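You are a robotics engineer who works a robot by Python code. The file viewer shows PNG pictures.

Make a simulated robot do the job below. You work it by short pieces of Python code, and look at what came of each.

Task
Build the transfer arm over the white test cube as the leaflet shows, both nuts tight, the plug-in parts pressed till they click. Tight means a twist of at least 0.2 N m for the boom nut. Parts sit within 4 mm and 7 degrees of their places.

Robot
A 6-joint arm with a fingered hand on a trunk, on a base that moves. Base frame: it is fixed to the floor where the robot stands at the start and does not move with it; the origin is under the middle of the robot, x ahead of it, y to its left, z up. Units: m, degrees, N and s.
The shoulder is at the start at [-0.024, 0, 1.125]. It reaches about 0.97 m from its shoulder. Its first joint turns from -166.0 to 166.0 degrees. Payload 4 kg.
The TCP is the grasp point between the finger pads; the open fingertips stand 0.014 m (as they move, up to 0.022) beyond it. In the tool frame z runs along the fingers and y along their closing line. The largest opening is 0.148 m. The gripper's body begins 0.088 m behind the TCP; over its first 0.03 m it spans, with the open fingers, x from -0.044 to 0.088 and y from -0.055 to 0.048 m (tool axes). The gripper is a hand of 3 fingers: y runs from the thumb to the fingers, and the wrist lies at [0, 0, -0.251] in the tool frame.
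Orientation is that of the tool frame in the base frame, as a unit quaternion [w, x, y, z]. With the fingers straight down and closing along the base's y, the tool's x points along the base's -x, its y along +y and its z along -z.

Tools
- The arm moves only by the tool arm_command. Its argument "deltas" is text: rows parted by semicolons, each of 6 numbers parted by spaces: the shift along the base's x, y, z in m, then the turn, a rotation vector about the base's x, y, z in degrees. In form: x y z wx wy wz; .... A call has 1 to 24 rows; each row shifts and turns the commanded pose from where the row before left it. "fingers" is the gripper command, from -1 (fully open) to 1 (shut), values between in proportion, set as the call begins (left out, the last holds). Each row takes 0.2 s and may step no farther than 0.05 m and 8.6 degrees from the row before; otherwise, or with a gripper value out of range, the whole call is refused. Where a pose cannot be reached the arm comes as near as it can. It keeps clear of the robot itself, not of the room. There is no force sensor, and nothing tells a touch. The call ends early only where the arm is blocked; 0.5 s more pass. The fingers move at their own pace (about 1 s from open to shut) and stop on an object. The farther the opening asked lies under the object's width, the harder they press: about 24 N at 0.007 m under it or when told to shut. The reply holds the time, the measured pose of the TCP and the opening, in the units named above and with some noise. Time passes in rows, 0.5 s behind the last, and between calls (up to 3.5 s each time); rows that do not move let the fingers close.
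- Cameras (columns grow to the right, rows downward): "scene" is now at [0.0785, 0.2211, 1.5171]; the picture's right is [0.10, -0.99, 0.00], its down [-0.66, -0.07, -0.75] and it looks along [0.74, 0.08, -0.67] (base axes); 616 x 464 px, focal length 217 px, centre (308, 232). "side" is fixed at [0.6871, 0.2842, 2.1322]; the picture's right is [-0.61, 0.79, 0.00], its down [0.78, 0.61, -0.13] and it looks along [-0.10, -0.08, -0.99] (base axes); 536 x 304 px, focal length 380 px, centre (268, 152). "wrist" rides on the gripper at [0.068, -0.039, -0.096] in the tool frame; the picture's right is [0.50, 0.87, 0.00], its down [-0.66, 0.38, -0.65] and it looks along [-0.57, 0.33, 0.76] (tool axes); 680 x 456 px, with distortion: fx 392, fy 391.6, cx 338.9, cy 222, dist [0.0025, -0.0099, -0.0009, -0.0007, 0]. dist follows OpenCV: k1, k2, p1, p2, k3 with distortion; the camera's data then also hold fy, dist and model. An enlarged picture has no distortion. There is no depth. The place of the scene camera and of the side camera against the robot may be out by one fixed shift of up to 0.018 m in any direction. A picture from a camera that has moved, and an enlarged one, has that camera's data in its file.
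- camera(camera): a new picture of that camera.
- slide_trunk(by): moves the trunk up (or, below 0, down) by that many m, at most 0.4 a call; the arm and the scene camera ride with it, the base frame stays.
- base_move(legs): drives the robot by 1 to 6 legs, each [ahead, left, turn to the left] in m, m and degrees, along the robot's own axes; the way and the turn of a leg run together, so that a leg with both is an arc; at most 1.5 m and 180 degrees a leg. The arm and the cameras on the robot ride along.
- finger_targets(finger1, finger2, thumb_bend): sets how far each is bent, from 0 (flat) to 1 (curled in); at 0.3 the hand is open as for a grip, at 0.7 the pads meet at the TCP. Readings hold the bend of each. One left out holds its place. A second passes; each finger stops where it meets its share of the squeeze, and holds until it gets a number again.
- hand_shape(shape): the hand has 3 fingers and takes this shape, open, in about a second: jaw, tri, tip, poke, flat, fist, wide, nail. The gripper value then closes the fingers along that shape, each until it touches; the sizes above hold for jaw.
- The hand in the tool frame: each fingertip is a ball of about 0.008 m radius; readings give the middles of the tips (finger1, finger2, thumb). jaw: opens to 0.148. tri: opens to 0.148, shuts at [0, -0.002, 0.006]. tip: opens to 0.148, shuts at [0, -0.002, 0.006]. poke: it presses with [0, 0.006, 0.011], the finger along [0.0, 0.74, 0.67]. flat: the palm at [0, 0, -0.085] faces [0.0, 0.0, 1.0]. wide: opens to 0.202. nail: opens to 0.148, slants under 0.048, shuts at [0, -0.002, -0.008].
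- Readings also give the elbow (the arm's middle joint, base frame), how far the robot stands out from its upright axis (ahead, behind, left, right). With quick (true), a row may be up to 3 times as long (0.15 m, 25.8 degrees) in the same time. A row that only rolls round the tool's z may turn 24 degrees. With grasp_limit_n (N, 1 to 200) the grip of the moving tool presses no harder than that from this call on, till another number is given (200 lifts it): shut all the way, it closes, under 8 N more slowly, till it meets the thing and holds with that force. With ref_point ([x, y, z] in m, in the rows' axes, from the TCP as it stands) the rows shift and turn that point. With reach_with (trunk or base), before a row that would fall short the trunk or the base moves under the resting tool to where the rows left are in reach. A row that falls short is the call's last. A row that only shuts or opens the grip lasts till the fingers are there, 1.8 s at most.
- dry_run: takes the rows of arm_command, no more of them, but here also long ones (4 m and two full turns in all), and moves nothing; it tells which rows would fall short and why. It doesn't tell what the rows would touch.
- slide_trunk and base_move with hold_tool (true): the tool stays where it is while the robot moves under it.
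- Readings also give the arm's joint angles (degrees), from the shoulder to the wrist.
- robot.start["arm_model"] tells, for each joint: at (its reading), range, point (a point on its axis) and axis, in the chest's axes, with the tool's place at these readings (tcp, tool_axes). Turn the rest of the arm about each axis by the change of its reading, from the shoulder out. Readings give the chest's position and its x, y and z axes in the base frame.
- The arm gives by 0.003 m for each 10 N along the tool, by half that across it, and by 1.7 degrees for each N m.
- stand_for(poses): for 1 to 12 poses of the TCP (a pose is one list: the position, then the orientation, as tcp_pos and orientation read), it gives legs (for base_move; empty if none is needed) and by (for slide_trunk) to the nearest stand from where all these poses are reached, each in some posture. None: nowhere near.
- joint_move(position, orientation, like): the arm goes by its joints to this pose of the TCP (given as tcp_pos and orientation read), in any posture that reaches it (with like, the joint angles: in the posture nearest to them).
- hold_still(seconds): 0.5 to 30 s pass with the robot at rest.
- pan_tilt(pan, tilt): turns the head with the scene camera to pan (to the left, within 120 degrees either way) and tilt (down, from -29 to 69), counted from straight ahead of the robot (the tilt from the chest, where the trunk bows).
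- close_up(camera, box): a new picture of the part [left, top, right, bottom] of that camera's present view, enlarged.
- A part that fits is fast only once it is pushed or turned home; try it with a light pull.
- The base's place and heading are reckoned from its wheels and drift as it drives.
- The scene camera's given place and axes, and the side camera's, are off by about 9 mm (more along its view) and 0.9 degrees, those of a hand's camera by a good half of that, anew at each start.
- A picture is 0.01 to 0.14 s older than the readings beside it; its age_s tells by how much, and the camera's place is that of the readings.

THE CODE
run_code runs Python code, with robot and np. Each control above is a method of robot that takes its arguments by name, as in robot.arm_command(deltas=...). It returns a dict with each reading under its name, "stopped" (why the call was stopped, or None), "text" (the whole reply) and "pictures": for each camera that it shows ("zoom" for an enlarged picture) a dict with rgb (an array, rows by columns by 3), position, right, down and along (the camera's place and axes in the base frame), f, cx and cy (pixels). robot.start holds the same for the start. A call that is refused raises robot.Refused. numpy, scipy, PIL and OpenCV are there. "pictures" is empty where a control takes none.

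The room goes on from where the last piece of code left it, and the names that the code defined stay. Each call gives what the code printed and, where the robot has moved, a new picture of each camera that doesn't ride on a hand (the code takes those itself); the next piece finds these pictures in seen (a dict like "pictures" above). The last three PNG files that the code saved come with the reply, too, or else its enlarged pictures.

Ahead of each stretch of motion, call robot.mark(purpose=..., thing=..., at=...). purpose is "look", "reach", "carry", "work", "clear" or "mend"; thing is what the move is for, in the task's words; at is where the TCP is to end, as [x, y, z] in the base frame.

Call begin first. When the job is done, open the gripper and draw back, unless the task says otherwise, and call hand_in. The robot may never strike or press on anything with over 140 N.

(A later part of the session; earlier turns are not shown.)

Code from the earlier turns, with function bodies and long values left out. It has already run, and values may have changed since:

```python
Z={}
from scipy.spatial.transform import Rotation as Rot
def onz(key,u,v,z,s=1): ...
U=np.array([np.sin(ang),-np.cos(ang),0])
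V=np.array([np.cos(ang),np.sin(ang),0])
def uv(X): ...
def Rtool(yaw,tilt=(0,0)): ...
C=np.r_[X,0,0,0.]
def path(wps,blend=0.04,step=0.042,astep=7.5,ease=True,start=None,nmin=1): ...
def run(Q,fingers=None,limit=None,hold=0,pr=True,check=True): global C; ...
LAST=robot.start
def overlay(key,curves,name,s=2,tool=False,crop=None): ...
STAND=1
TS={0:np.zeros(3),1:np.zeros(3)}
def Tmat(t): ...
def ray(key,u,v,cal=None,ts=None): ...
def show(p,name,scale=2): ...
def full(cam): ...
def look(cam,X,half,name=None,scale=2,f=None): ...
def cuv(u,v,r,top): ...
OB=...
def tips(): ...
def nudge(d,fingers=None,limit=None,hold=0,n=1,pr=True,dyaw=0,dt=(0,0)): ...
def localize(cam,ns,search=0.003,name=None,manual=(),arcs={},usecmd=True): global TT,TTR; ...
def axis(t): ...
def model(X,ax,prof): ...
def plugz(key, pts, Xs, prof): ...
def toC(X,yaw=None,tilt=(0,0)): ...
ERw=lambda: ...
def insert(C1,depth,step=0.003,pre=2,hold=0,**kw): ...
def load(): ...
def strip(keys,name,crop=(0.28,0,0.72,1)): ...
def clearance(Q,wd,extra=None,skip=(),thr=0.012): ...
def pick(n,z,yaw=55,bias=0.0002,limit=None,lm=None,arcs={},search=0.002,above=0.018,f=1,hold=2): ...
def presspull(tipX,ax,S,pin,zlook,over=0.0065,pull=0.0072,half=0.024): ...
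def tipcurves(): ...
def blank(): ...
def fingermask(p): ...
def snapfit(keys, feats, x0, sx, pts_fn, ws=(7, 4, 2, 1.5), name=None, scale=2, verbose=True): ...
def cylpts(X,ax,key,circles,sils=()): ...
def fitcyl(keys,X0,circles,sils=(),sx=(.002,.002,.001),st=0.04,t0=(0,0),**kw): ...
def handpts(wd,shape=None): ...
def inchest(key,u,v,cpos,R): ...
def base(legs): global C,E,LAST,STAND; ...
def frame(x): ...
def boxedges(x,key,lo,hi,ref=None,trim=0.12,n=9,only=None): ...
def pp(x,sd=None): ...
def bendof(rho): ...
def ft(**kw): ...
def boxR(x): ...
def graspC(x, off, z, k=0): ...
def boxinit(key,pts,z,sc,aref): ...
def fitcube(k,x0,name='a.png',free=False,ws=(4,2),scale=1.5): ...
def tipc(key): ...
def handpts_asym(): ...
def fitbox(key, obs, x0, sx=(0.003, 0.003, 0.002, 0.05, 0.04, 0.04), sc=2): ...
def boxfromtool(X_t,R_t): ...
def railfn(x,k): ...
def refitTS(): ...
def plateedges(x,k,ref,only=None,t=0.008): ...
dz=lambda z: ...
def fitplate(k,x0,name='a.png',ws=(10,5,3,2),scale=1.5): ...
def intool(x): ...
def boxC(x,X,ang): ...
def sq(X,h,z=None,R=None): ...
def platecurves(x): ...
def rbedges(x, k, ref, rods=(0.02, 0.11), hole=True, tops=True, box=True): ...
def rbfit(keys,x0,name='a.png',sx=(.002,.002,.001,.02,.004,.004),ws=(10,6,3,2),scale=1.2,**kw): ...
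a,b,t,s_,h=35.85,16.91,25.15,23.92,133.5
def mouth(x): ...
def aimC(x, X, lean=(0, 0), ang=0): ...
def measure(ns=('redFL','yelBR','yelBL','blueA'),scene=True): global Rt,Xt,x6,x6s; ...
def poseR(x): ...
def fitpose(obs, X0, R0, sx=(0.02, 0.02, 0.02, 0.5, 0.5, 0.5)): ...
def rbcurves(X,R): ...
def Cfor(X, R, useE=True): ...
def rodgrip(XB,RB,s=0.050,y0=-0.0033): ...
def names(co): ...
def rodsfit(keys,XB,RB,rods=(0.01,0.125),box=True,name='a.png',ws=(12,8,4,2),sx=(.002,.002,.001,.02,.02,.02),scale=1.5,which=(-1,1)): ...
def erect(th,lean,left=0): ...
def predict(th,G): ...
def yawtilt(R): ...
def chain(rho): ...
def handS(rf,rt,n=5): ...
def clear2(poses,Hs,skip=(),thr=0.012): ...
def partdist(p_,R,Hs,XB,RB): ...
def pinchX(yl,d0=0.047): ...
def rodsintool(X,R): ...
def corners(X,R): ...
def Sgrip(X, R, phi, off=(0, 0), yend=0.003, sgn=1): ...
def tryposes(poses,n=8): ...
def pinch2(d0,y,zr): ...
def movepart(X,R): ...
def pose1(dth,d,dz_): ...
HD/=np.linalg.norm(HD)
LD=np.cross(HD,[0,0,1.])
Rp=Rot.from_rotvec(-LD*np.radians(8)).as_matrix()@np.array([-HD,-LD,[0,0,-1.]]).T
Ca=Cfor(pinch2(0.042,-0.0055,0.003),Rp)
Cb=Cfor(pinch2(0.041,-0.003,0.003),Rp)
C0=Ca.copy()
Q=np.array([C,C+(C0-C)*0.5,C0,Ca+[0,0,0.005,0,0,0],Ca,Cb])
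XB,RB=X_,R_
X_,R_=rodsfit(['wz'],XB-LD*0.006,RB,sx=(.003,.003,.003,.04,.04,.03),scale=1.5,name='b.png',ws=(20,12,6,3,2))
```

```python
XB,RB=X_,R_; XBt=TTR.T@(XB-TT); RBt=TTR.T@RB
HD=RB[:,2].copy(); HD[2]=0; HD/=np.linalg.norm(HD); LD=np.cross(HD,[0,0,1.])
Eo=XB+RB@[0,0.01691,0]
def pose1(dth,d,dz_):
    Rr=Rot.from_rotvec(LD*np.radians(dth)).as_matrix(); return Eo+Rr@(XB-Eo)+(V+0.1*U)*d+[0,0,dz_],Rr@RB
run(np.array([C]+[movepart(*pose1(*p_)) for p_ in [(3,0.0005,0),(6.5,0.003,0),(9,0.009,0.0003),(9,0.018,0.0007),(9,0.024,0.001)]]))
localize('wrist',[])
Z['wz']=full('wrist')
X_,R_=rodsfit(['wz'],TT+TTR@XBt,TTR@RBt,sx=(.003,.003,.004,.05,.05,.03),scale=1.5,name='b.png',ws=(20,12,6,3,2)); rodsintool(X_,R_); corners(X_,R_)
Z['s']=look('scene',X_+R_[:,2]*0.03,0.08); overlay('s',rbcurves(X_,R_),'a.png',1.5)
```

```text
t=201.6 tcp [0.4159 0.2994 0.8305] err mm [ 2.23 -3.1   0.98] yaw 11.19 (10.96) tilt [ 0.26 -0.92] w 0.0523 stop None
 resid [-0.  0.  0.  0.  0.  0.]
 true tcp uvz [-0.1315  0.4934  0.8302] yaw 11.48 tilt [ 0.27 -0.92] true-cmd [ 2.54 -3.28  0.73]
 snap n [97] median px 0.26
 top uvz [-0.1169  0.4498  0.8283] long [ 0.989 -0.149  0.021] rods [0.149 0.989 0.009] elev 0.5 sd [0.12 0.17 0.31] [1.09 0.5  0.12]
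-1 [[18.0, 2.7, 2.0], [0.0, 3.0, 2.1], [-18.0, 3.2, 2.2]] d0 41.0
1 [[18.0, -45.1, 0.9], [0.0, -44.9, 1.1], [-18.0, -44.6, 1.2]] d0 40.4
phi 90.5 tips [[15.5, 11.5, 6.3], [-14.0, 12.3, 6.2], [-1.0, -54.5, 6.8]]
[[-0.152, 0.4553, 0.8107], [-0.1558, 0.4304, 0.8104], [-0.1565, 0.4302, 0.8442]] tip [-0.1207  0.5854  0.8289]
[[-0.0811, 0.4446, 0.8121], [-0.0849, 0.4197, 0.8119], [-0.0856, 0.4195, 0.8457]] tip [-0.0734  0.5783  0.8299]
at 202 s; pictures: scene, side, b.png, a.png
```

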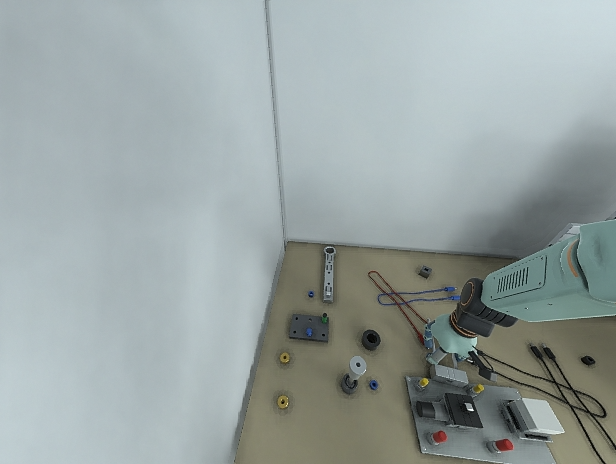

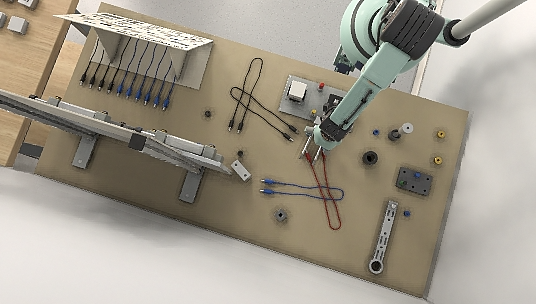

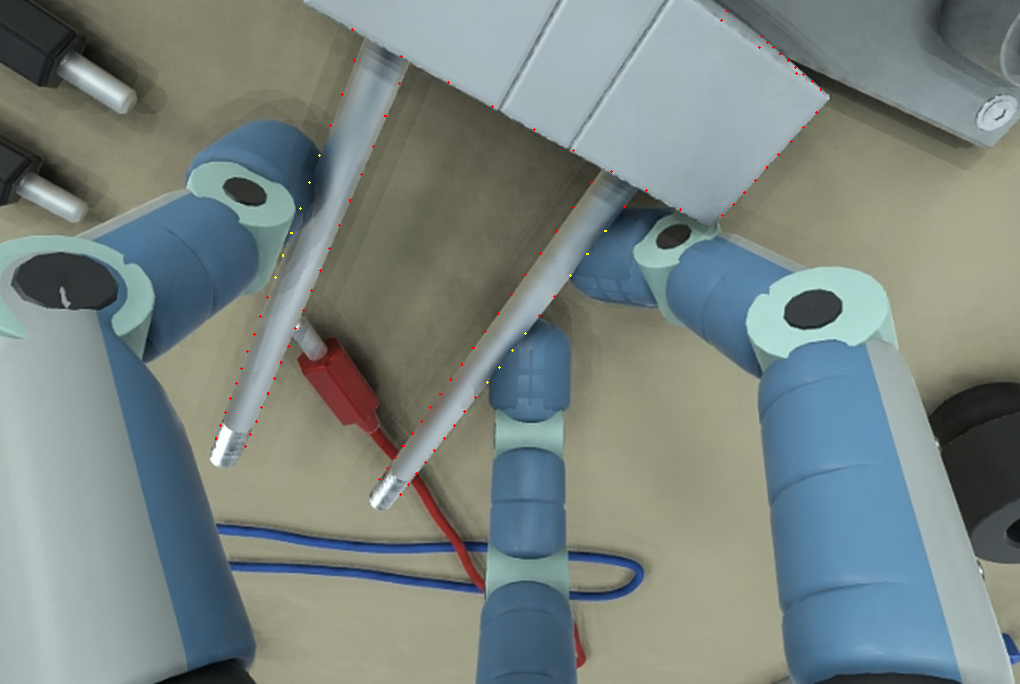

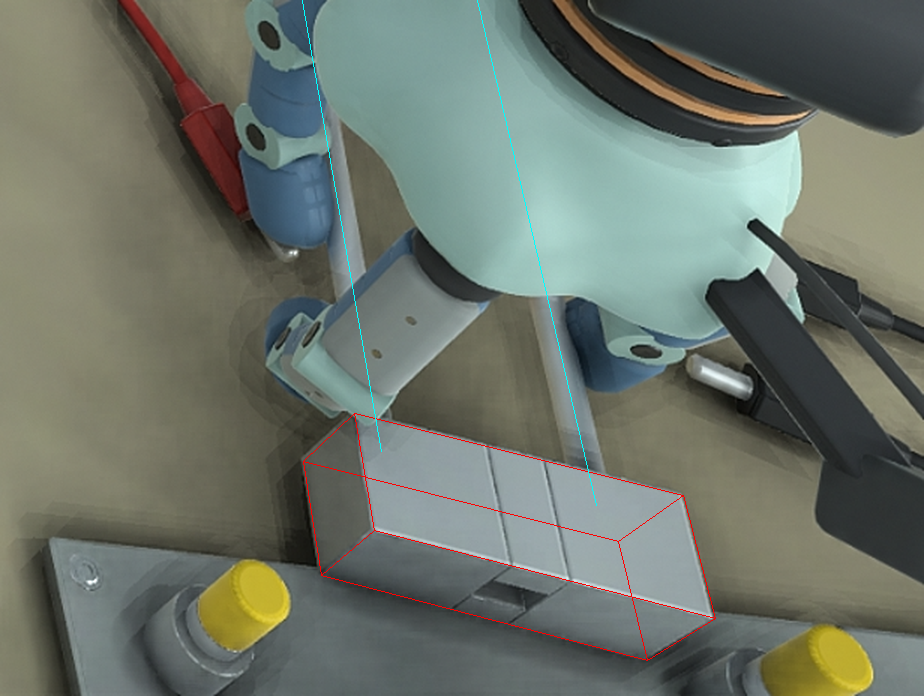

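```python
XB,RB=X_,R_; XBt=TTR.T@(XB-TT); RBt=TTR.T@RB
HD=RB[:,2].copy(); HD[2]=0; HD/=np.linalg.norm(HD); LD=np.cross(HD,[0,0,1.])
Ep=XB+RB@[0,0.01691,-0.019]
for dv,yw in ((0,0),(-0.003,0),(0,2.5)):
    Rr=Rot.from_rotvec(LD*np.radians(-8.5)).as_matrix(); X=Ep+Rr@(XB-Ep)+V*dv; R=Rr@RB
    Ry=Rot.from_euler('z',yw,degrees=True).as_matrix(); c_=X+R[:,0]*0.036; X=c_+Ry@(X-c_); R=Ry@R
    for phi in (52,58,64):
        p_,Rs=Sgrip(X,R,phi,off=(-0.001,0),yend=-0.0015)
        print(dv,yw,phi,'open',clear2([(p_-R[:,0]*0.002,Rs),(p_,Rs)],handS(0.013,0.088,9),skip=('lying',),thr=0.008),'closed',clear2([(p_,Rs)],handS(0.016,0.073,9),skip=('lying',),thr=0.008))
blank()
```

```text
0 0 52 open {'yelBR': 5.5, 'table': 2.9} closed {'table': 2.0}
0 0 58 open {'yelBR': 5.4, 'table': 6.0} closed {'table': 5.2}
0 0 64 open {'yelBR': 5.3} closed {}
-0.003 0 52 open {'yelBR': 2.5, 'table': 2.9} closed {'yelBR': 7.4, 'table': 2.0}
-0.003 0 58 open {'yelBR': 2.5, 'table': 6.0} closed {'yelBR': 7.3, 'table': 5.2}
-0.003 0 64 open {'yelBR': 2.4} closed {'yelBR': 7.3}
0 2.5 52 open {'yelBR': 6.2, 'table': 2.9} closed {'table': 2.0}
0 2.5 58 open {'yelBR': 6.1, 'table': 6.0} closed {'table': 5.2}
0 2.5 64 open {'yelBR': 6.0} closed {}
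at 202 s; pictures: n.png
```

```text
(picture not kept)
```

```python
Rr=Rot.from_rotvec(LD*np.radians(-3)).as_matrix()
C1=movepart(Ep+Rr@(XB-Ep)-V*0.001-U*0.002,Rr@RB)
run(np.array([C,C1]))
ft(finger1=bendof(0.012),finger2=bendof(0.012),thumb_bend=0.285)
localize('wrist',[])
Z['wz']=full('wrist'); show('wz','b.png',1.5)
Z['s']=look('scene',XB+RB[:,2]*0.03,0.08,'a.png',1.5)
```

```text
t=202.4 tcp [0.4155 0.3019 0.8298] err mm [ 2.59 -2.29  3.43] yaw 11.24 (10.96) tilt [-0.29  1.83] w 0.0523 stop None
t=203.3 tcp [0.4156 0.3014 0.8291] err mm [ 2.67 -2.76  2.77] yaw 11.25 (10.96) tilt [-0.45  1.96] w 0.0557 stop None
tips r [15.6 16.9 62.6] z [8.7 6.2 7.5] centre [ -1.77 -26.22] R-8 28.41 bend [0.65, 0.65, 0.47]
 resid [ 0.  0. -0.  0.  0.  0.]
 true tcp uvz [-0.1336  0.493   0.8283] yaw 11.54 tilt [-0.46  1.95] true-cmd [ 2.14 -3.22  1.97]
at 203 s; pictures: scene, side, b.png, a.png
```

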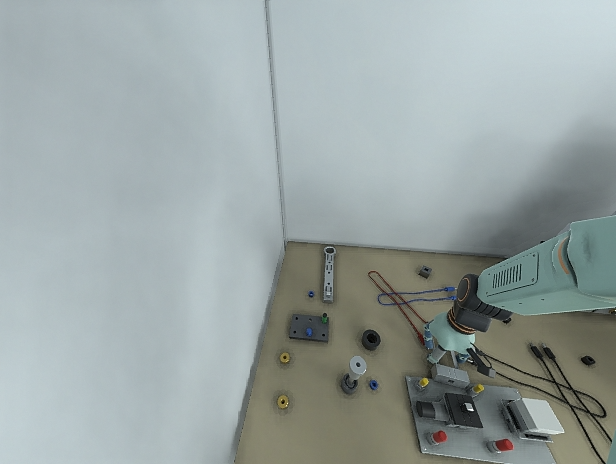

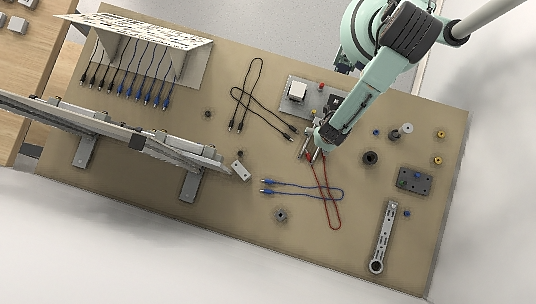

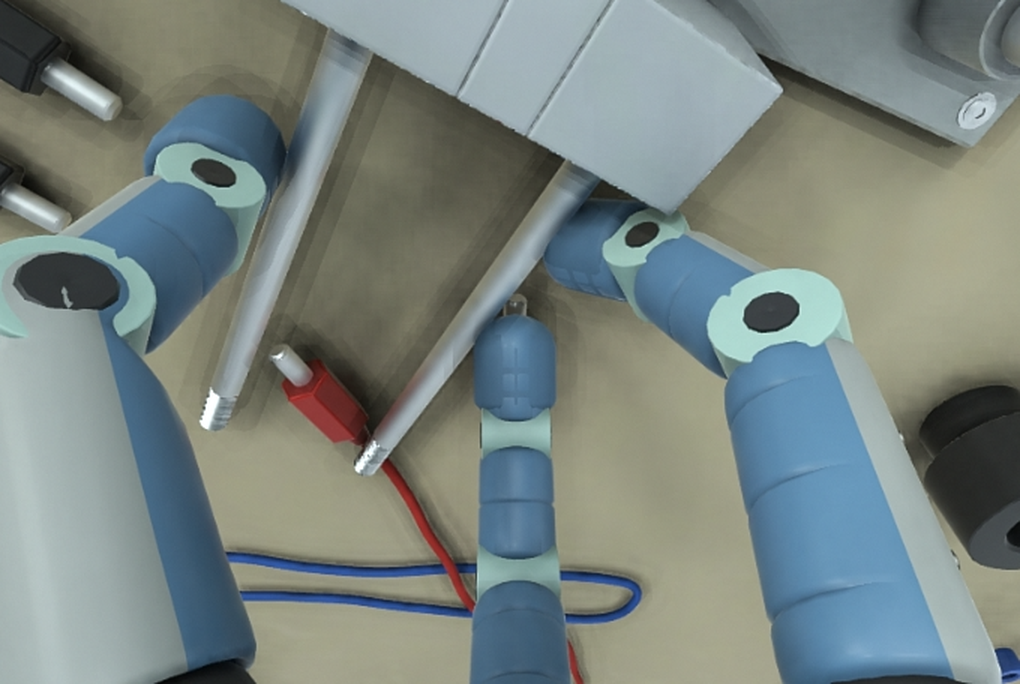

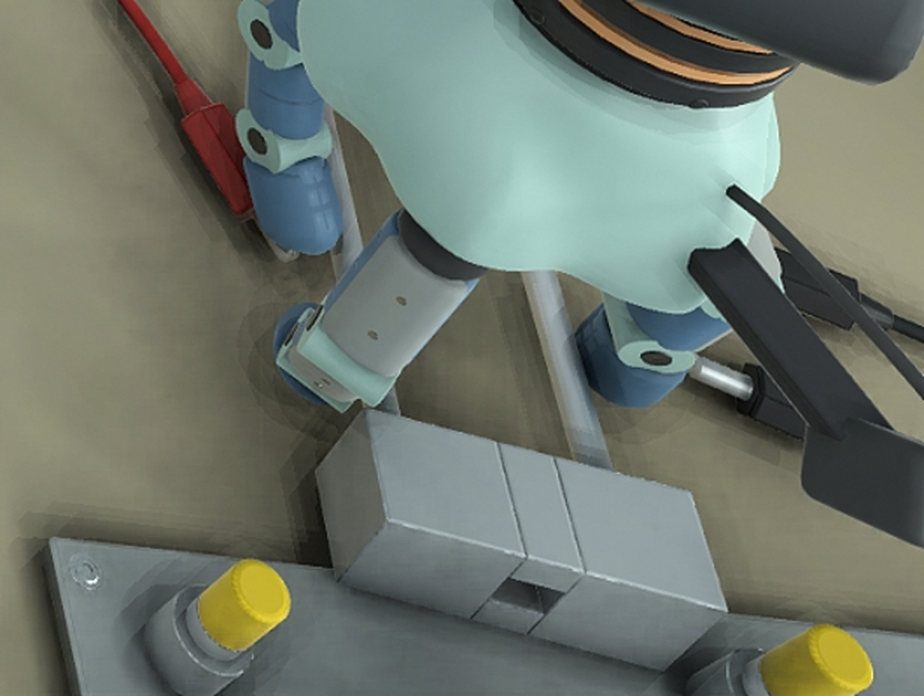

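```python
obs=[('wz',782,91,1.5,(-a,-b,-t)),('wz',671,214,1.5,(-a,-b,0)),('wz',213,423,1.5,(s_,0,h)),('wz',365,466,1.5,(-s_,0,h)),('wz',350,45,1.5,(s_,0,0),(s_,0,100)),('wz',570,180,1.5,(-s_,0,0),(-s_,0,100)),
     ('s',387,520,1.5,(-a,-b,-t)),('s',337,580,1.5,(-a,b,-t)),('s',316,470,1.5,(-a,b,0)),('s',364,408,1.5,(-a,-b,0)),('s',691,493,1.5,(a,-b,0)),('s',728,612,1.5,(a,-b,-t)),('s',661,671,1.5,(a,b,-t))]
X_,R_=fitpose(obs,XB,RB)
X_,R_=rodsfit(['wz','s'],X_,R_,sx=(.001,.001,.001,.01,.01,.01),scale=1.5,name=None,ws=(5,3,2)); corners(X_,R_); XB,RB=X_,R_
PHI=55
p_,Rs=Sgrip(XB,RB,PHI,off=(-0.001,0),yend=-0.004); ph=p_-Rs[:,2]*0.038
Ch=Cfor(ph,Rs); C1=C+np.r_[-U[:2]*0.004,0.008,0,0,0]; C2=C+np.r_[-U[:2]*0.010,0.034,0,0,0]; C2[3:]=C[3:]+(Ch[3:]-C[3:])*0.25
Q=path([C1,C2,Ch],step=0.02,blend=0.012); print(len(Q),np.round(Ch,3))
def posesof(Q): 
    Tm=Tmat(TS[STAND]); Qd=np.vstack([a_+(b_-a_)*w for a_,b_ in zip(Q[:-1],Q[1:]) for w in (0,.33,.67)]+[Q[-1]])
    return [(TT+Tm@(q[:3]-C[:3]),Tm@Rtool(q[3],q[4:])@Rtool(C[3],C[4:]).T@Tm.T@TTR) for q in Qd]
Hs=handS(0.0135,0.086,9); ps=posesof(Q); print(clear2(ps,Hs,skip=('lying',)))
for pq in ps[::3]: print(partdist(*pq,Hs,XB,RB))
print('grasp',clear2([(p_,Rs)],Hs,skip=('lying',)),partdist(p_,Rs,Hs,XB,RB)); blank()
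```

```text
resid [-0.7  0.5 -1.1  0.4  0.9 -0.6 -1.2  0.9  0.4 -3.3  0.   1.  -0.3  1.8 -0.4  2.2 -0.3  1.5  0.2  0.4  0.3 -0.4  1.6 -0.3]
 snap n [98, 107] median px 0.27
 top uvz [-0.113   0.4502  0.8248] long [ 0.987 -0.156  0.023] rods [ 0.157  0.982 -0.1  ] elev -5.7 sd [0.09 0.05 0.12] [0.19 0.14 0.07]
[[-0.1483, 0.4541, 0.8072], [-0.1523, 0.4294, 0.8097], [-0.1525, 0.4328, 0.8433]] tip [-0.1156  0.5851  0.8109]
[[-0.0775, 0.4429, 0.8088], [-0.0815, 0.4182, 0.8113], [-0.0817, 0.4216, 0.845]] tip [-0.0684  0.5776  0.812 ]
9 [ 0.388  0.313  0.858 10.769 -9.195 39.665]
{'redplugs': 2.4, 'table': 11.9}
{'block': [0.3, 42.8, 29.7, 64.9], 'rodL': [-1.8, -1.5, 63.8, 83.7], 'rodR': [45.8, 45.8, 20.4, 84.7]}
{'block': [3.6, 41.4, 29.3, 73.3], 'rodL': [4.5, 5.3, 63.5, 91.5], 'rodR': [49.8, 50.0, 20.9, 92.9]}
{'block': [15.1, 39.9, 30.6, 95.6], 'rodL': [20.1, 19.2, 67.6, 107.9], 'rodR': [58.3, 57.9, 26.0, 113.4]}
{'block': [18.4, 37.4, 28.4, 108.3], 'rodL': [27.9, 24.6, 68.9, 113.2], 'rodR': [63.5, 61.8, 29.6, 122.3]}
{'block': [18.3, 33.0, 25.1, 110.3], 'rodL': [31.0, 25.4, 68.6, 111.7], 'rodR': [65.9, 62.9, 30.3, 121.3]}
{'block': [17.4, 27.7, 21.1, 109.5], 'rodL': [32.2, 24.5, 67.7, 106.6], 'rodR': [67.1, 63.0, 29.7, 116.9]}
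{'block': [16.9, 22.2, 17.2, 107.3], 'rodL': [33.0, 23.3, 66.6, 99.4], 'rodR': [68.0, 63.0, 28.8, 110.6]}
{'block': [17.1, 18.2, 14.6, 105.1], 'rodL': [33.6, 22.5, 65.7, 93.2], 'rodR': [68.7, 63.0, 28.1, 105.0]}
{'block': [17.3, 16.1, 13.4, 103.8], 'rodL': [33.9, 22.1, 65.1, 89.5], 'rodR': [69.1, 63.0, 27.8, 101.8]}
grasp {'yelBR': 3.5, 'baseplate': 9.1, 'table': 4.4} {'block': [2.7, 2.7, -7.5, 65.8], 'rodL': [20.9, 11.4, 49.6, 58.6], 'rodR': [62.5, 58.7, 8.5, 73.8]}
at 203 s; pictures: n.png
```

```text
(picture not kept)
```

```python
def Sgrip2(X,R,phi,roll=5,off=(-0.001,0),yend=-0.003,deep=0):
    p0,Rs=Sgrip(X,R,phi,off=off,yend=0); ctr=p0+Rs@[0,0,0.006]
    Rn=Rs@Rot.from_euler('x',-roll,degrees=True).as_matrix()
    return ctr-Rn@[0,yend,0.006-deep],Rn
p_,Rs=Sgrip2(XB,RB,PHI); print('wrist dir in block',np.round(RB.T@(-Rs[:,2]),3))
for rt in (0.09,0.095,0.10): print(rt,clear2([(p_,Rs)],handS(0.0135,rt,9),skip=('lying',)),partdist(p_,Rs,handS(0.0135,rt,9),XB,RB))
Ch=Cfor(p_-Rs[:,2]*0.040,Rs); C2[3:]=C[3:]+(Ch[3:]-C[3:])*0.25
Q=path([C1,C2,Ch],step=0.02,blend=0.012)
run(Q); tips()
ft(thumb_bend=0.23)
localize('wrist',[])
Z['wz']=full('wrist')
X_,R_=rodsfit(['wz'],XB,RB,sx=(.002,.002,.002,.02,.02,.02),scale=2,name='b.png',ws=(12,6,3,2),rods=(0.01,0.09)); corners(X_,R_); print(LAST['fingertips'])
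```

```text
wrist dir in block [ 0.087 -0.816  0.571]
0.09 {'yelBR': -1.1, 'baseplate': 3.4, 'table': 5.7} {'block': [1.6, 1.6, -5.0, 65.5], 'rodL': [20.0, 10.1, 52.6, 57.3], 'rodR': [61.4, 57.6, 9.4, 67.8]}
0.095 {'yelBR': 0.4, 'baseplate': 3.2, 'table': 5.7} {'block': [1.6, 1.6, -2.4, 65.5], 'rodL': [20.0, 10.1, 54.3, 57.3], 'rodR': [61.4, 57.6, 12.2, 67.8]}
0.1 {'yelBR': 3.1, 'baseplate': 3.0, 'table': 5.7} {'block': [1.6, 1.6, -0.1, 65.5], 'rodL': [20.0, 10.1, 55.6, 57.3], 'rodR': [61.4, 57.6, 14.5, 67.8]}
t=205.4 tcp [0.393  0.3055 0.8609] err mm [ 2.71 -2.91  1.68] yaw 9.14 (8.91) tilt [-3.84 40.4 ] w 0.0787 stop None
tips r [13.  16.9 88.6] z [8.3 6.2 3.1] centre [ -7.46 -40.41] R-8 40.7 bend [0.67, 0.65, 0.31]
t=206.7 tcp [0.3931 0.3055 0.8607] err mm [ 2.78 -2.94  1.49] yaw 9.15 (8.91) tilt [-3.81 40.37] w 0.0843 stop None
tips r [13.  16.9 94.9] z [ 8.3  6.2 -0.3] centre [ -7.88 -43.64] R-8 43.83 bend [0.67, 0.65, 0.3]
 resid [ 0. -0.  0.  0.  0.  0.]
 true tcp uvz [-0.1454  0.4739  0.8607] yaw 9.43 tilt [-4.01 40.35] true-cmd [ 2.85 -3.01  1.47]
 snap n [135] median px 0.21
 top uvz [-0.1113  0.4515  0.8256] long [ 0.989 -0.145  0.021] rods [ 0.146  0.985 -0.095] elev -5.5 sd [0.13 0.09 0.41] [0.7  0.38 0.17]
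[[-0.1467, 0.4551, 0.808], [-0.1503, 0.4303, 0.8104], [-0.1506, 0.4336, 0.8441]] tip [-0.1154  0.5865  0.8124]
[[-0.0757, 0.4447, 0.8095], [-0.0794, 0.4199, 0.8119], [-0.0797, 0.4232, 0.8456]] tip [-0.0681  0.5795  0.8134]
[[0.0123, 0.0041, 0.0083], [-0.015, 0.0077, 0.0062], [-0.0002, -0.0949, -0.0003]]
at 207 s; pictures: scene, side, b.png
```

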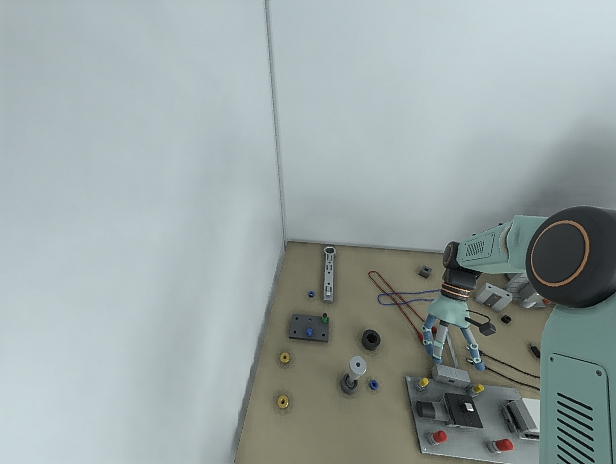

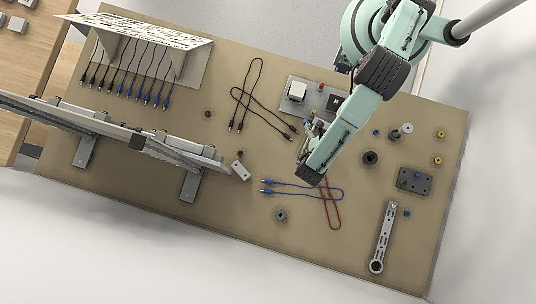

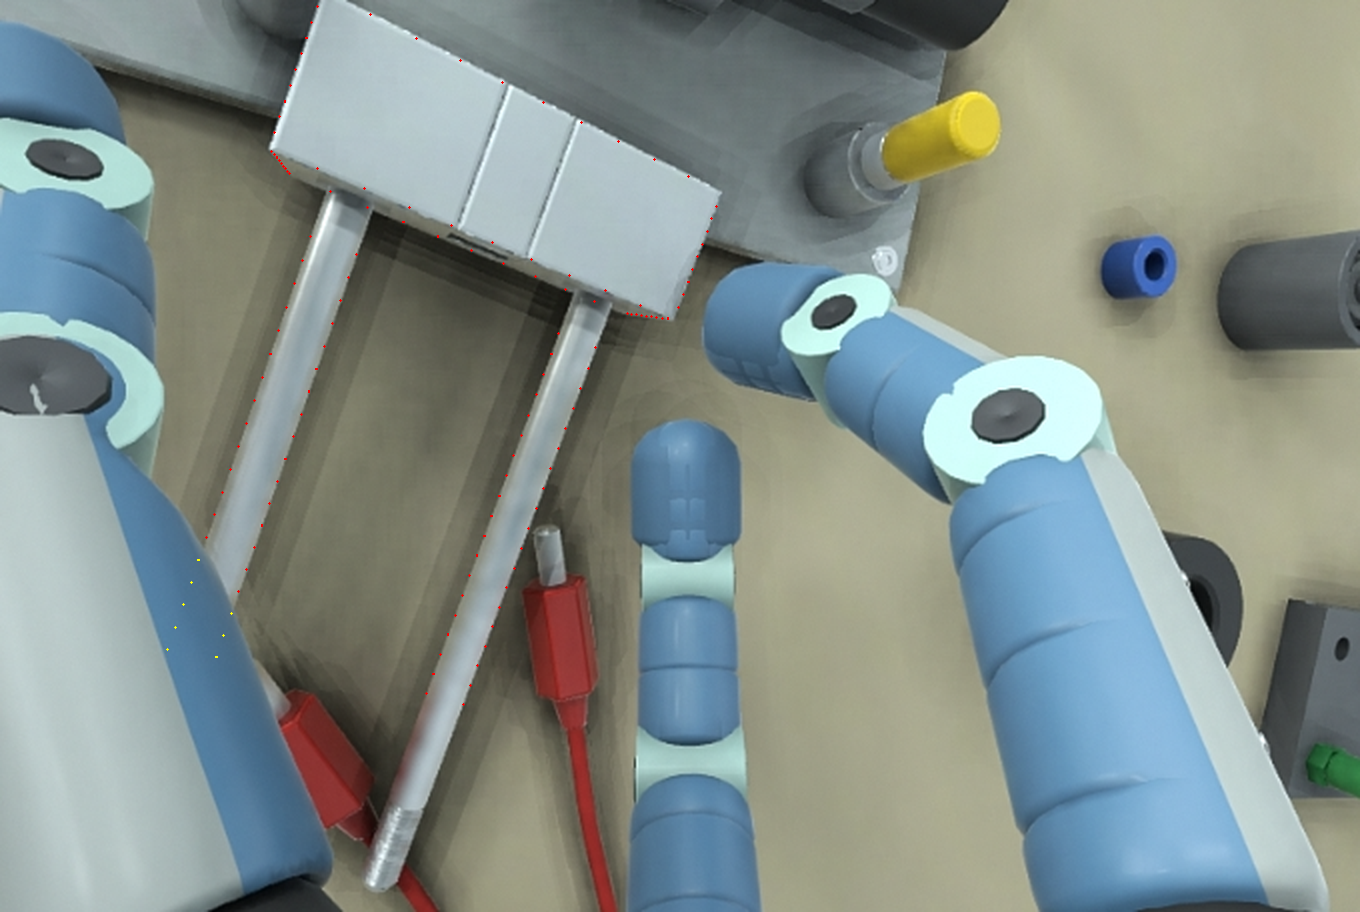

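```python
XB,RB=X_,R_
ft(finger1=bendof(0.0125),finger2=bendof(0.0125)); print(LAST['fingertips'])
localize('wrist',[])
def intoolplane(key,u,v,x,TTx=None):
    o,d=ray(key,u,v); o=TTR.T@(o-TT); d=TTR.T@d; return np.round((o+d*(x-o[0])/d[0])*1e3,1)
for x in (0.008,0.0095,0.011): print('dj',intoolplane('wz',65/2,158/2,x),'kn',intoolplane('wz',42/2,376/2,x+0.001), 'dj rim',intoolplane('wz',154/2,188/2,x))
print(chain(0.095))
Z['wz']=full('wrist'); show('wz','b.png',1.5)
Z['s']=look('scene',TT+TTR@[0,-0.04,-0.01],0.075,'a.png',2)
```

```text
t=207.6 tcp [0.393  0.3055 0.8607] err mm [ 2.68 -2.94  1.49] yaw 9.15 (8.91) tilt [-3.81 40.37] w 0.0888 stop None
tips r [14.7 13.5 95.8] z [ 5.6  6.5 -1.9] centre [  3.53 -43.78] R-8 44.17 bend [0.67, 0.67, 0.31]
[[0.0126, 0.0076, 0.0056], [-0.0121, 0.006, 0.0065], [-0.0004, -0.0958, -0.0019]]
 resid [ 0. -0.  0.  0.  0.  0.]
 true tcp uvz [-0.1455  0.4739  0.8607] yaw 9.43 tilt [-4.01 40.35] true-cmd [ 2.82 -3.01  1.47]
dj [  8.  -83.4 -18.9] kn [  9.  -68.9 -49.9] dj rim [  8.  -75.3 -17.2]
dj [  9.5 -82.4 -20.9] kn [ 10.5 -68.3 -51.3] dj rim [  9.5 -74.5 -19.3]
dj [ 11.  -81.4 -23. ] kn [ 12.  -67.6 -52.6] dj rim [ 11.  -73.7 -21.5]
[array([0.096, 0.005]), array([ 0.0845, -0.0164]), array([ 0.0687, -0.0459]), array([ 0.042, -0.09 ])]
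at 208 s; pictures: scene, side, b.png, a.png
```

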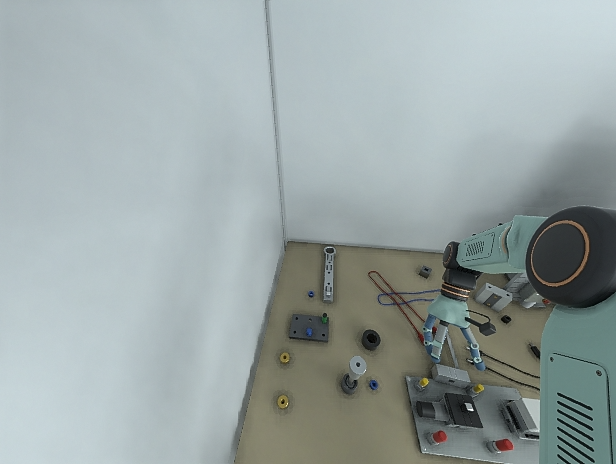

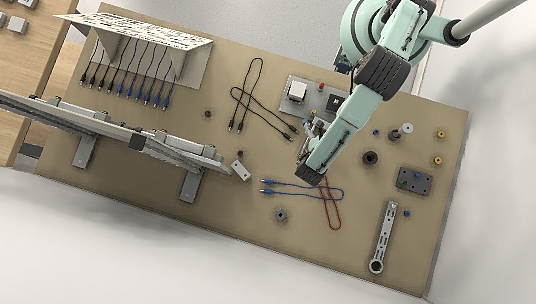

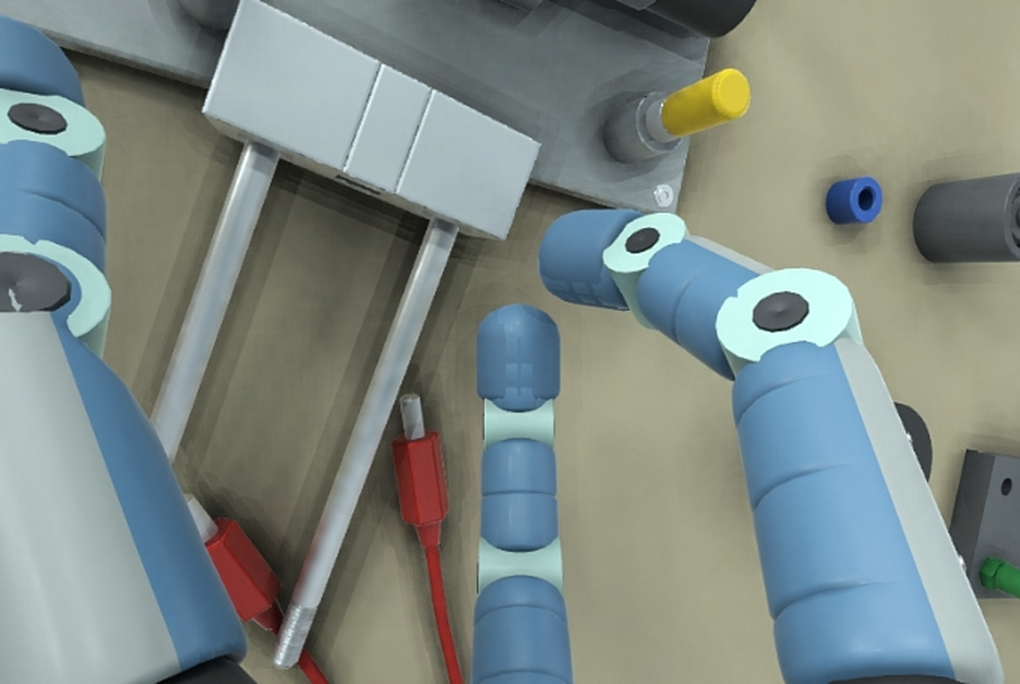

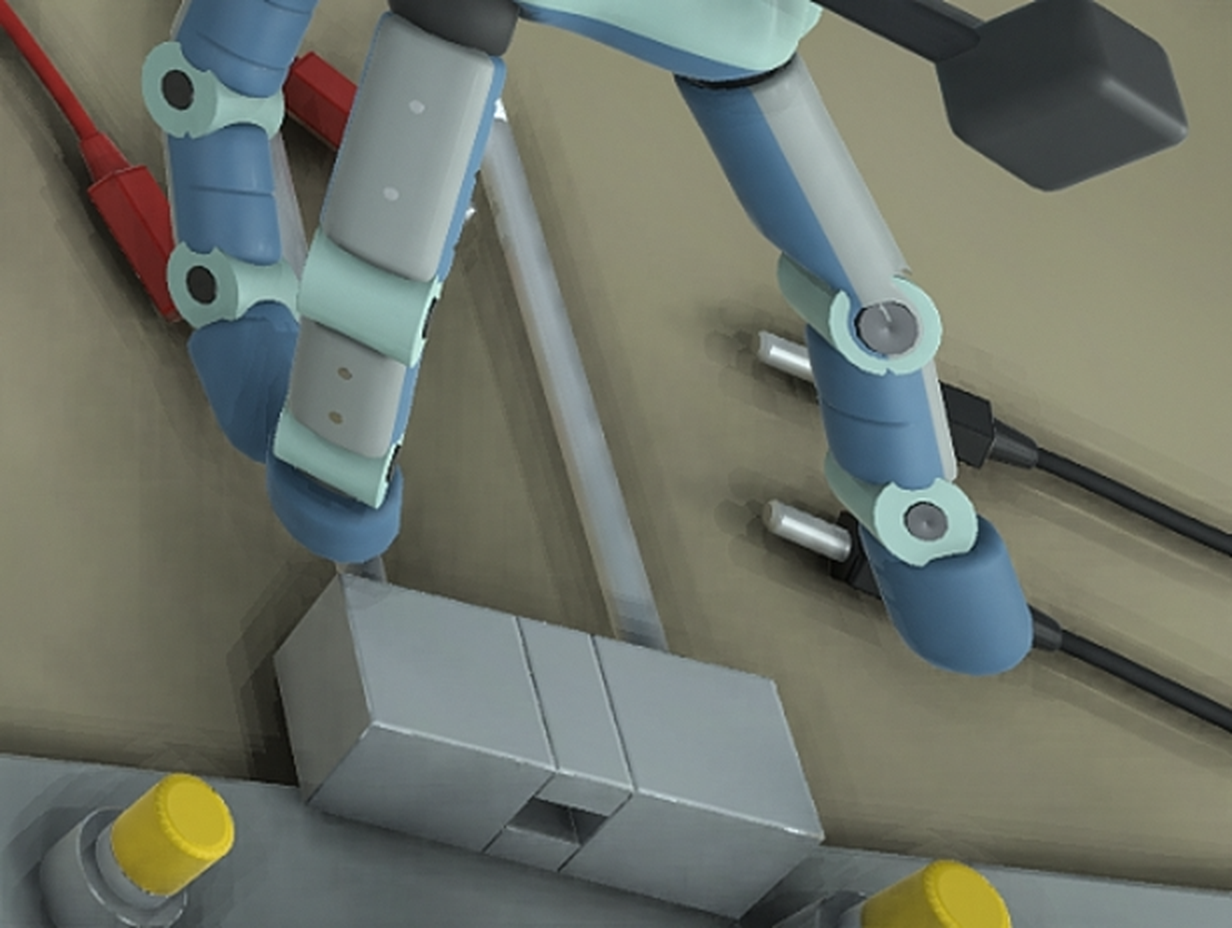

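```python
def handC(rf,th):
    Hs=handS(rf,0.07,9); S=[]
    for i,(p0_,q0_) in enumerate(zip(th[:-1],th[1:])):
        for w in np.linspace(0,1,9): q=np.array(p0_)+(np.array(q0_)-p0_)*w; S.append([0,-q[0],q[1],0.0085+0.001*w if i==0 else 0.010])
    Hs[54:81]=S; return Hs
Hs=handC(0.0135,[(0.096,-0.002),(0.083,-0.021),(0.0683,-0.051),(0.042,-0.09)])
p_,Rs=Sgrip2(XB,RB,PHI,roll=5,yend=-0.0025,off=(-0.001,0),deep=-0.001)
print(clear2([(p_,Rs)],Hs,skip=('lying',)),partdist(p_,Rs,Hs,XB,RB))
print('closing',[clear2([(p_,Rs)],handS(0.0135,r_,9),skip=('lying',)) for r_ in (0.085,0.078,0.072)])
for i in (-1,1): print([np.round(Rs.T@(XB+RB@np.array([i*a,j*b,z])*1e-3-p_)*1e3,1).tolist() for j in (-1,1) for z in (0,-t)])
Cg=Cfor(p_,Rs); Cq=Cfor(p_-Rs[:,2]*0.028+Rs[:,1]*0.001,Rs); Cr=Cfor(p_-Rs[:,2]*0.010+Rs[:,1]*0.0005,Rs)
run(np.array([C,Cq,(Cq+Cr)/2,Cr,Cg+(Cr-Cg)*0.3,Cg])); tips()
localize('wrist',[])
Z['wz']=full('wrist')
X_,R_=rodsfit(['wz'],XB,RB,sx=(.002,.002,.002,.02,.02,.02),scale=1.5,name='b.png',ws=(12,6,3,2),rods=(0.01,0.09))
def facesintool(X,R):
    print('tips in block',[np.round(R.T@(TT+TTR@tp-X)*1e3,1).tolist() for tp in np.array(LAST['fingertips'])],'wrist dir',np.round(R.T@(-TTR[:,2]),3))
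facesintool(X_,R_)
Z['s']=look('scene',XB,0.06,'a.png',1.5)
```

```text
{'yelBR': 8.2, 'baseplate': 9.9, 'table': 7.4} {'block': [1.0, 1.0, 0.5, 66.4], 'rodL': [19.5, 9.3, 57.7, 58.1], 'rodR': [60.8, 56.9, 15.2, 68.2]}
closing [{'yelBR': 1.5, 'baseplate': 5.0, 'table': 7.4}, {'yelBR': 2.8, 'baseplate': 5.3, 'table': 7.4}, {'yelBR': 5.5, 'baseplate': 5.6, 'table': 7.4}]
[[-1.2, -0.7, -13.2], [19.4, -2.0, 1.2], [-20.6, -3.1, 14.4], [0.0, -4.4, 28.8]]
[[-1.2, -72.2, -19.4], [19.4, -73.4, -5.1], [-20.6, -74.6, 8.2], [0.0, -75.8, 22.5]]
t=209.1 tcp [0.3688 0.3004 0.8314] err mm [ 3.13 -3.62  0.36] yaw 9.56 (9.65) tilt [-4.15 40.3 ] w 0.0888 stop None
tips r [14.7 13.5 95.8] z [ 5.6  6.5 -1.9] centre [  3.53 -43.78] R-8 44.17 bend [0.67, 0.67, 0.31]
 resid [ 0.  0. -0.  0.  0.  0.]
 true tcp uvz [-0.1493  0.4493  0.8318] yaw 9.85 tilt [-4.35 40.28] true-cmd [ 3.03 -3.57  0.78]
 snap n [83] median px 0.23
 top uvz [-0.1116  0.4512  0.8263] long [ 0.989 -0.142  0.046] rods [ 0.146  0.983 -0.109] elev -6.3 sd [0.22 0.1  0.7 ] [1.23 0.61 0.31]
tips in block [[-44.9, -9.6, -21.1], [-43.6, 5.2, -1.3], [58.6, 1.2, -11.7]] wrist dir [ 0.108 -0.822  0.559]
at 209 s; pictures: scene, side, b.png, a.png
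```

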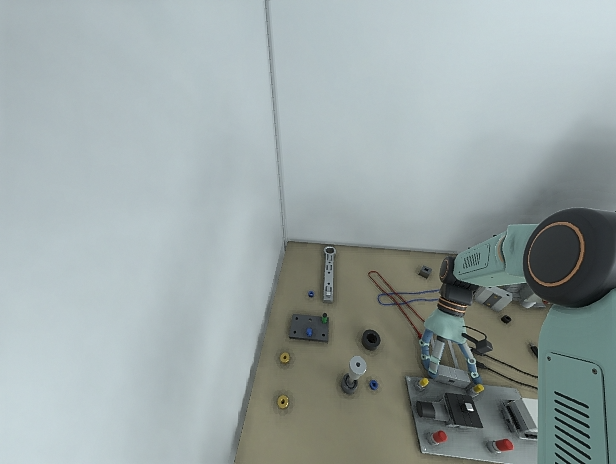

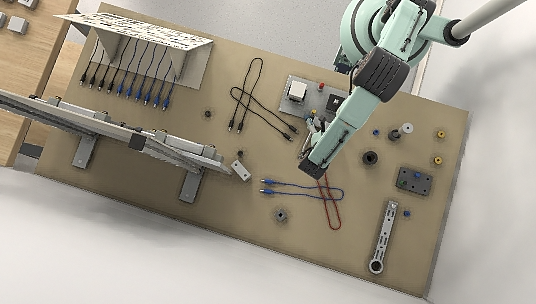

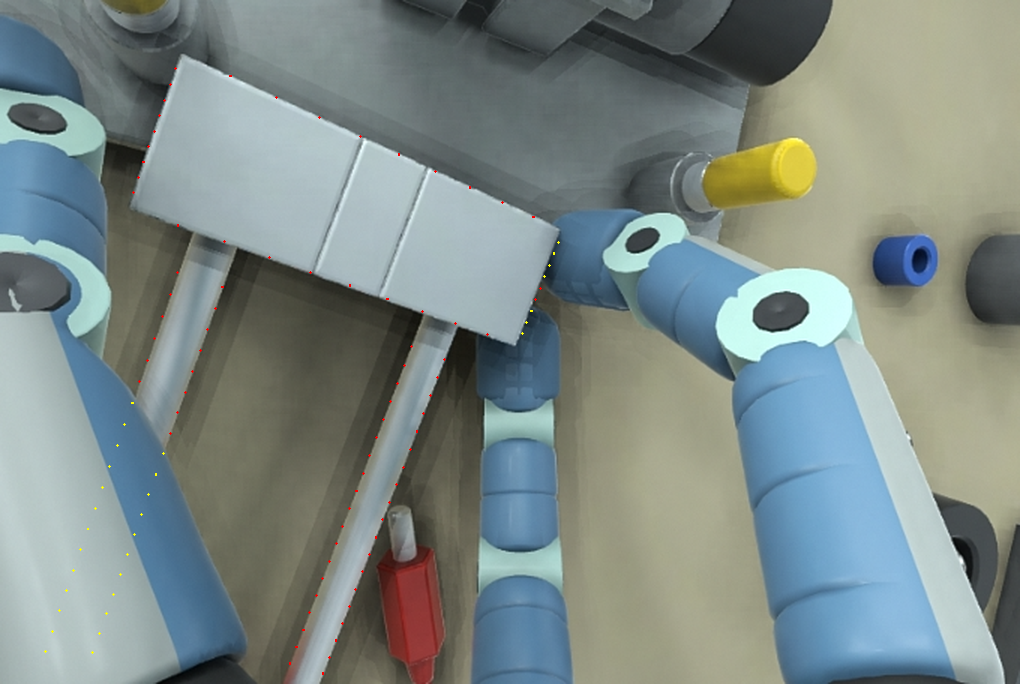

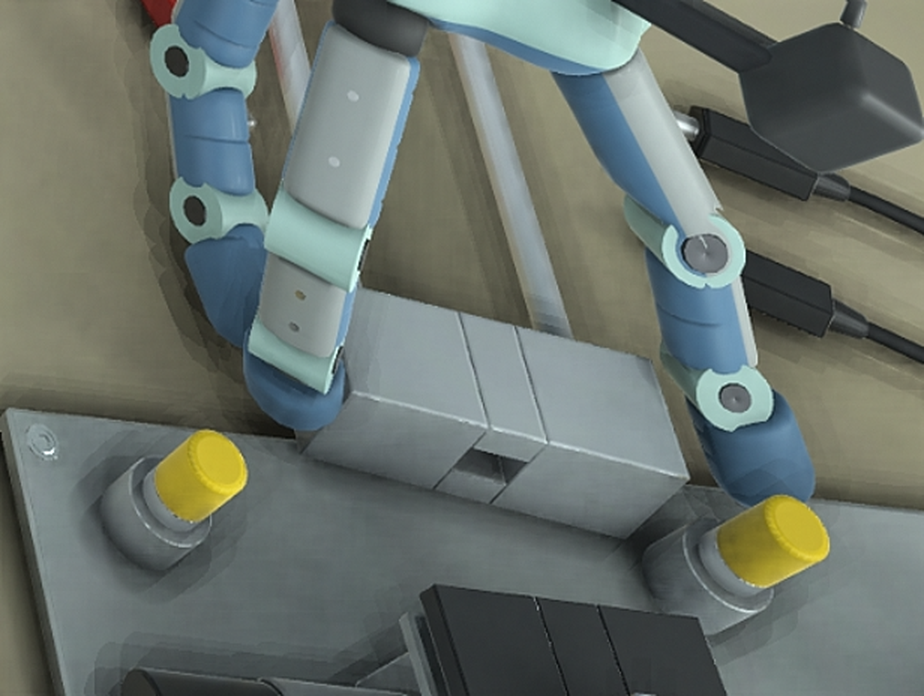

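```python
nudge(-RB[:,2]*0.0012-RB[:,1]*0.0005+RB[:,0]*0.0008,limit=200)
ft(thumb_bend=bendof(0.056)); print(LAST['fingertips'])
localize('wrist',[])
Z['wz']=full('wrist'); Z['s']=look('scene',XB,0.06)
X_,R_=rodsfit(['wz'],XB-RB[:,0]*0.005,RB,sx=(.004,.003,.003,.05,.05,.05),scale=1.5,name='b.png',ws=(20,12,6,3,2),rods=(0.01,0.07))
facesintool(X_,R_); corners(X_,R_); overlay('s',rbcurves(X_,R_),'a.png',1.5)
```

```text
t=209.5 tcp [0.3674 0.2994 0.8317] err mm [ 2.64 -3.54  0.07] yaw 9.59 (9.65) tilt [-4.12 40.32] w 0.088 stop None
t=210.7 tcp [0.3682 0.2998 0.8319] err mm [ 3.49 -3.22  0.22] yaw 9.59 (9.65) tilt [-4.06 40.35] w 0.0677 stop None
tips r [17.7 18.2 69.3] z [7.7 6.4 5.9] centre [ -0.85 -27.22] R-8 34.09 bend [0.65, 0.65, 0.39]
[[0.0122, 0.0128, 0.0077], [-0.0126, 0.0132, 0.0064], [0.0001, -0.0693, 0.0059]]
 resid [ 0. -0.  0.  0.  0.  0.]
 true tcp uvz [-0.149   0.4482  0.8322] yaw 9.88 tilt [-4.26 40.33] true-cmd [ 3.01 -3.23  0.56]
 snap n [84] median px 0.20
 top uvz [-0.1195  0.4527  0.827 ] long [ 0.99  -0.108  0.085] rods [ 0.119  0.983 -0.142] elev -8.1 sd [0.33 0.22 0.73] [1.45 1.28 0.3 ]
tips in block [[-42.1, -8.4, -22.0], [-42.5, 3.7, -0.4], [39.1, 8.1, -17.3]] wrist dir [ 0.161 -0.832  0.53 ]
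[[-0.1538, 0.454, 0.8073], [-0.1568, 0.4293, 0.8108], [-0.1591, 0.4343, 0.8442]] tip [-0.1272  0.5864  0.8061]
[[-0.0828, 0.4462, 0.8134], [-0.0858, 0.4215, 0.8169], [-0.0881, 0.4266, 0.8503]] tip [-0.0799  0.5813  0.8101]
at 211 s; pictures: scene, side, b.png, a.png
```

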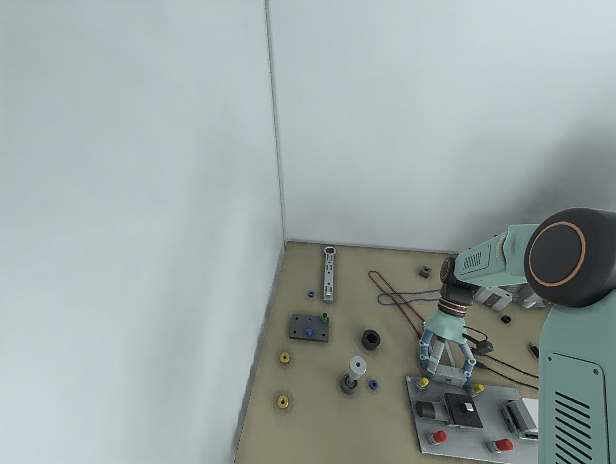

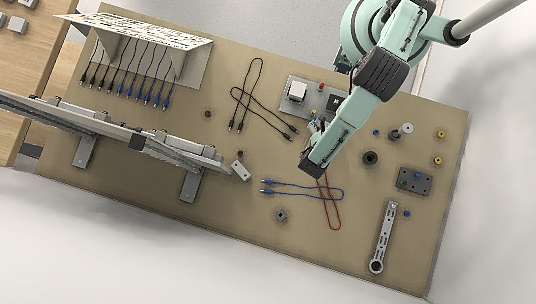

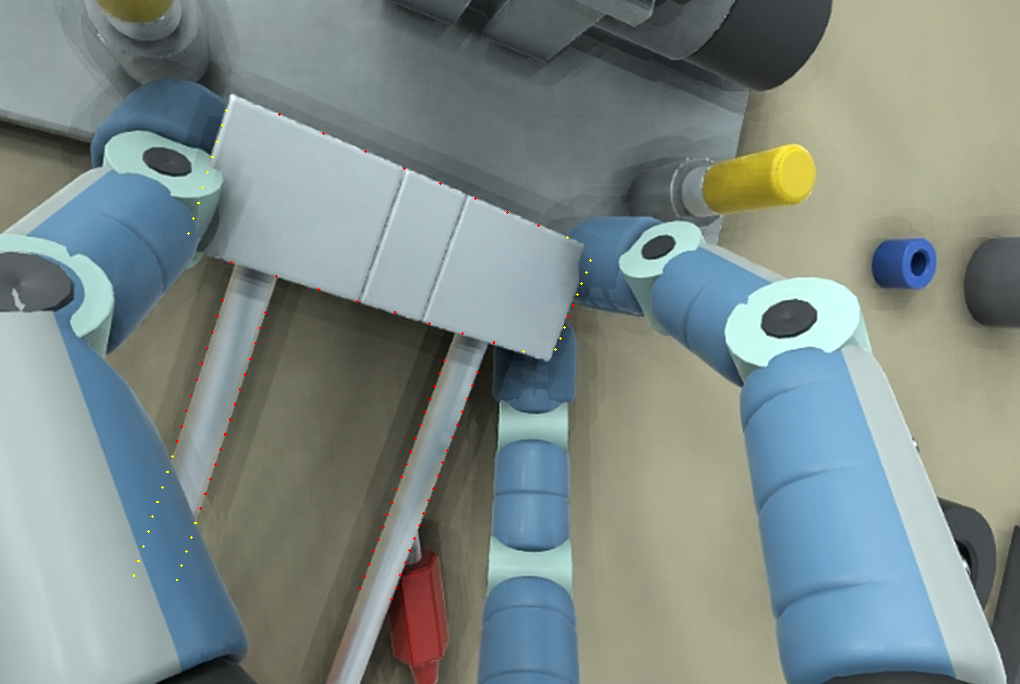

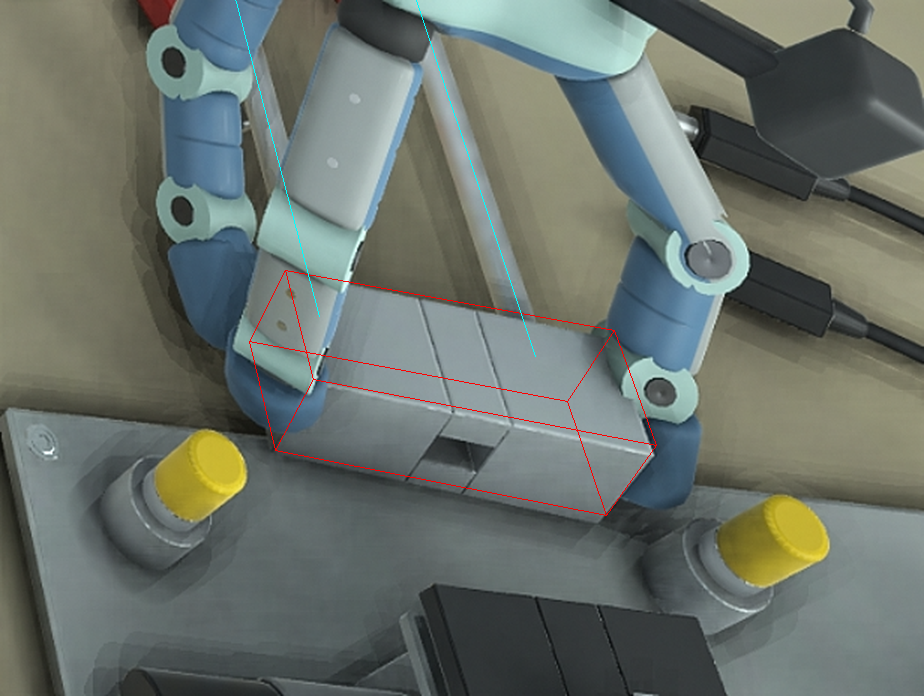

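```python
Z['wq']=look('wrist',X_+R_@[0,-0.017,-0.005],0.036,'a.png',2)
Z['sq']=look('scene',X_+R_@[0,-0.005,-0.015],0.04,'b.png',2)
```

```text
at 211 s; pictures: a.png, b.png
```

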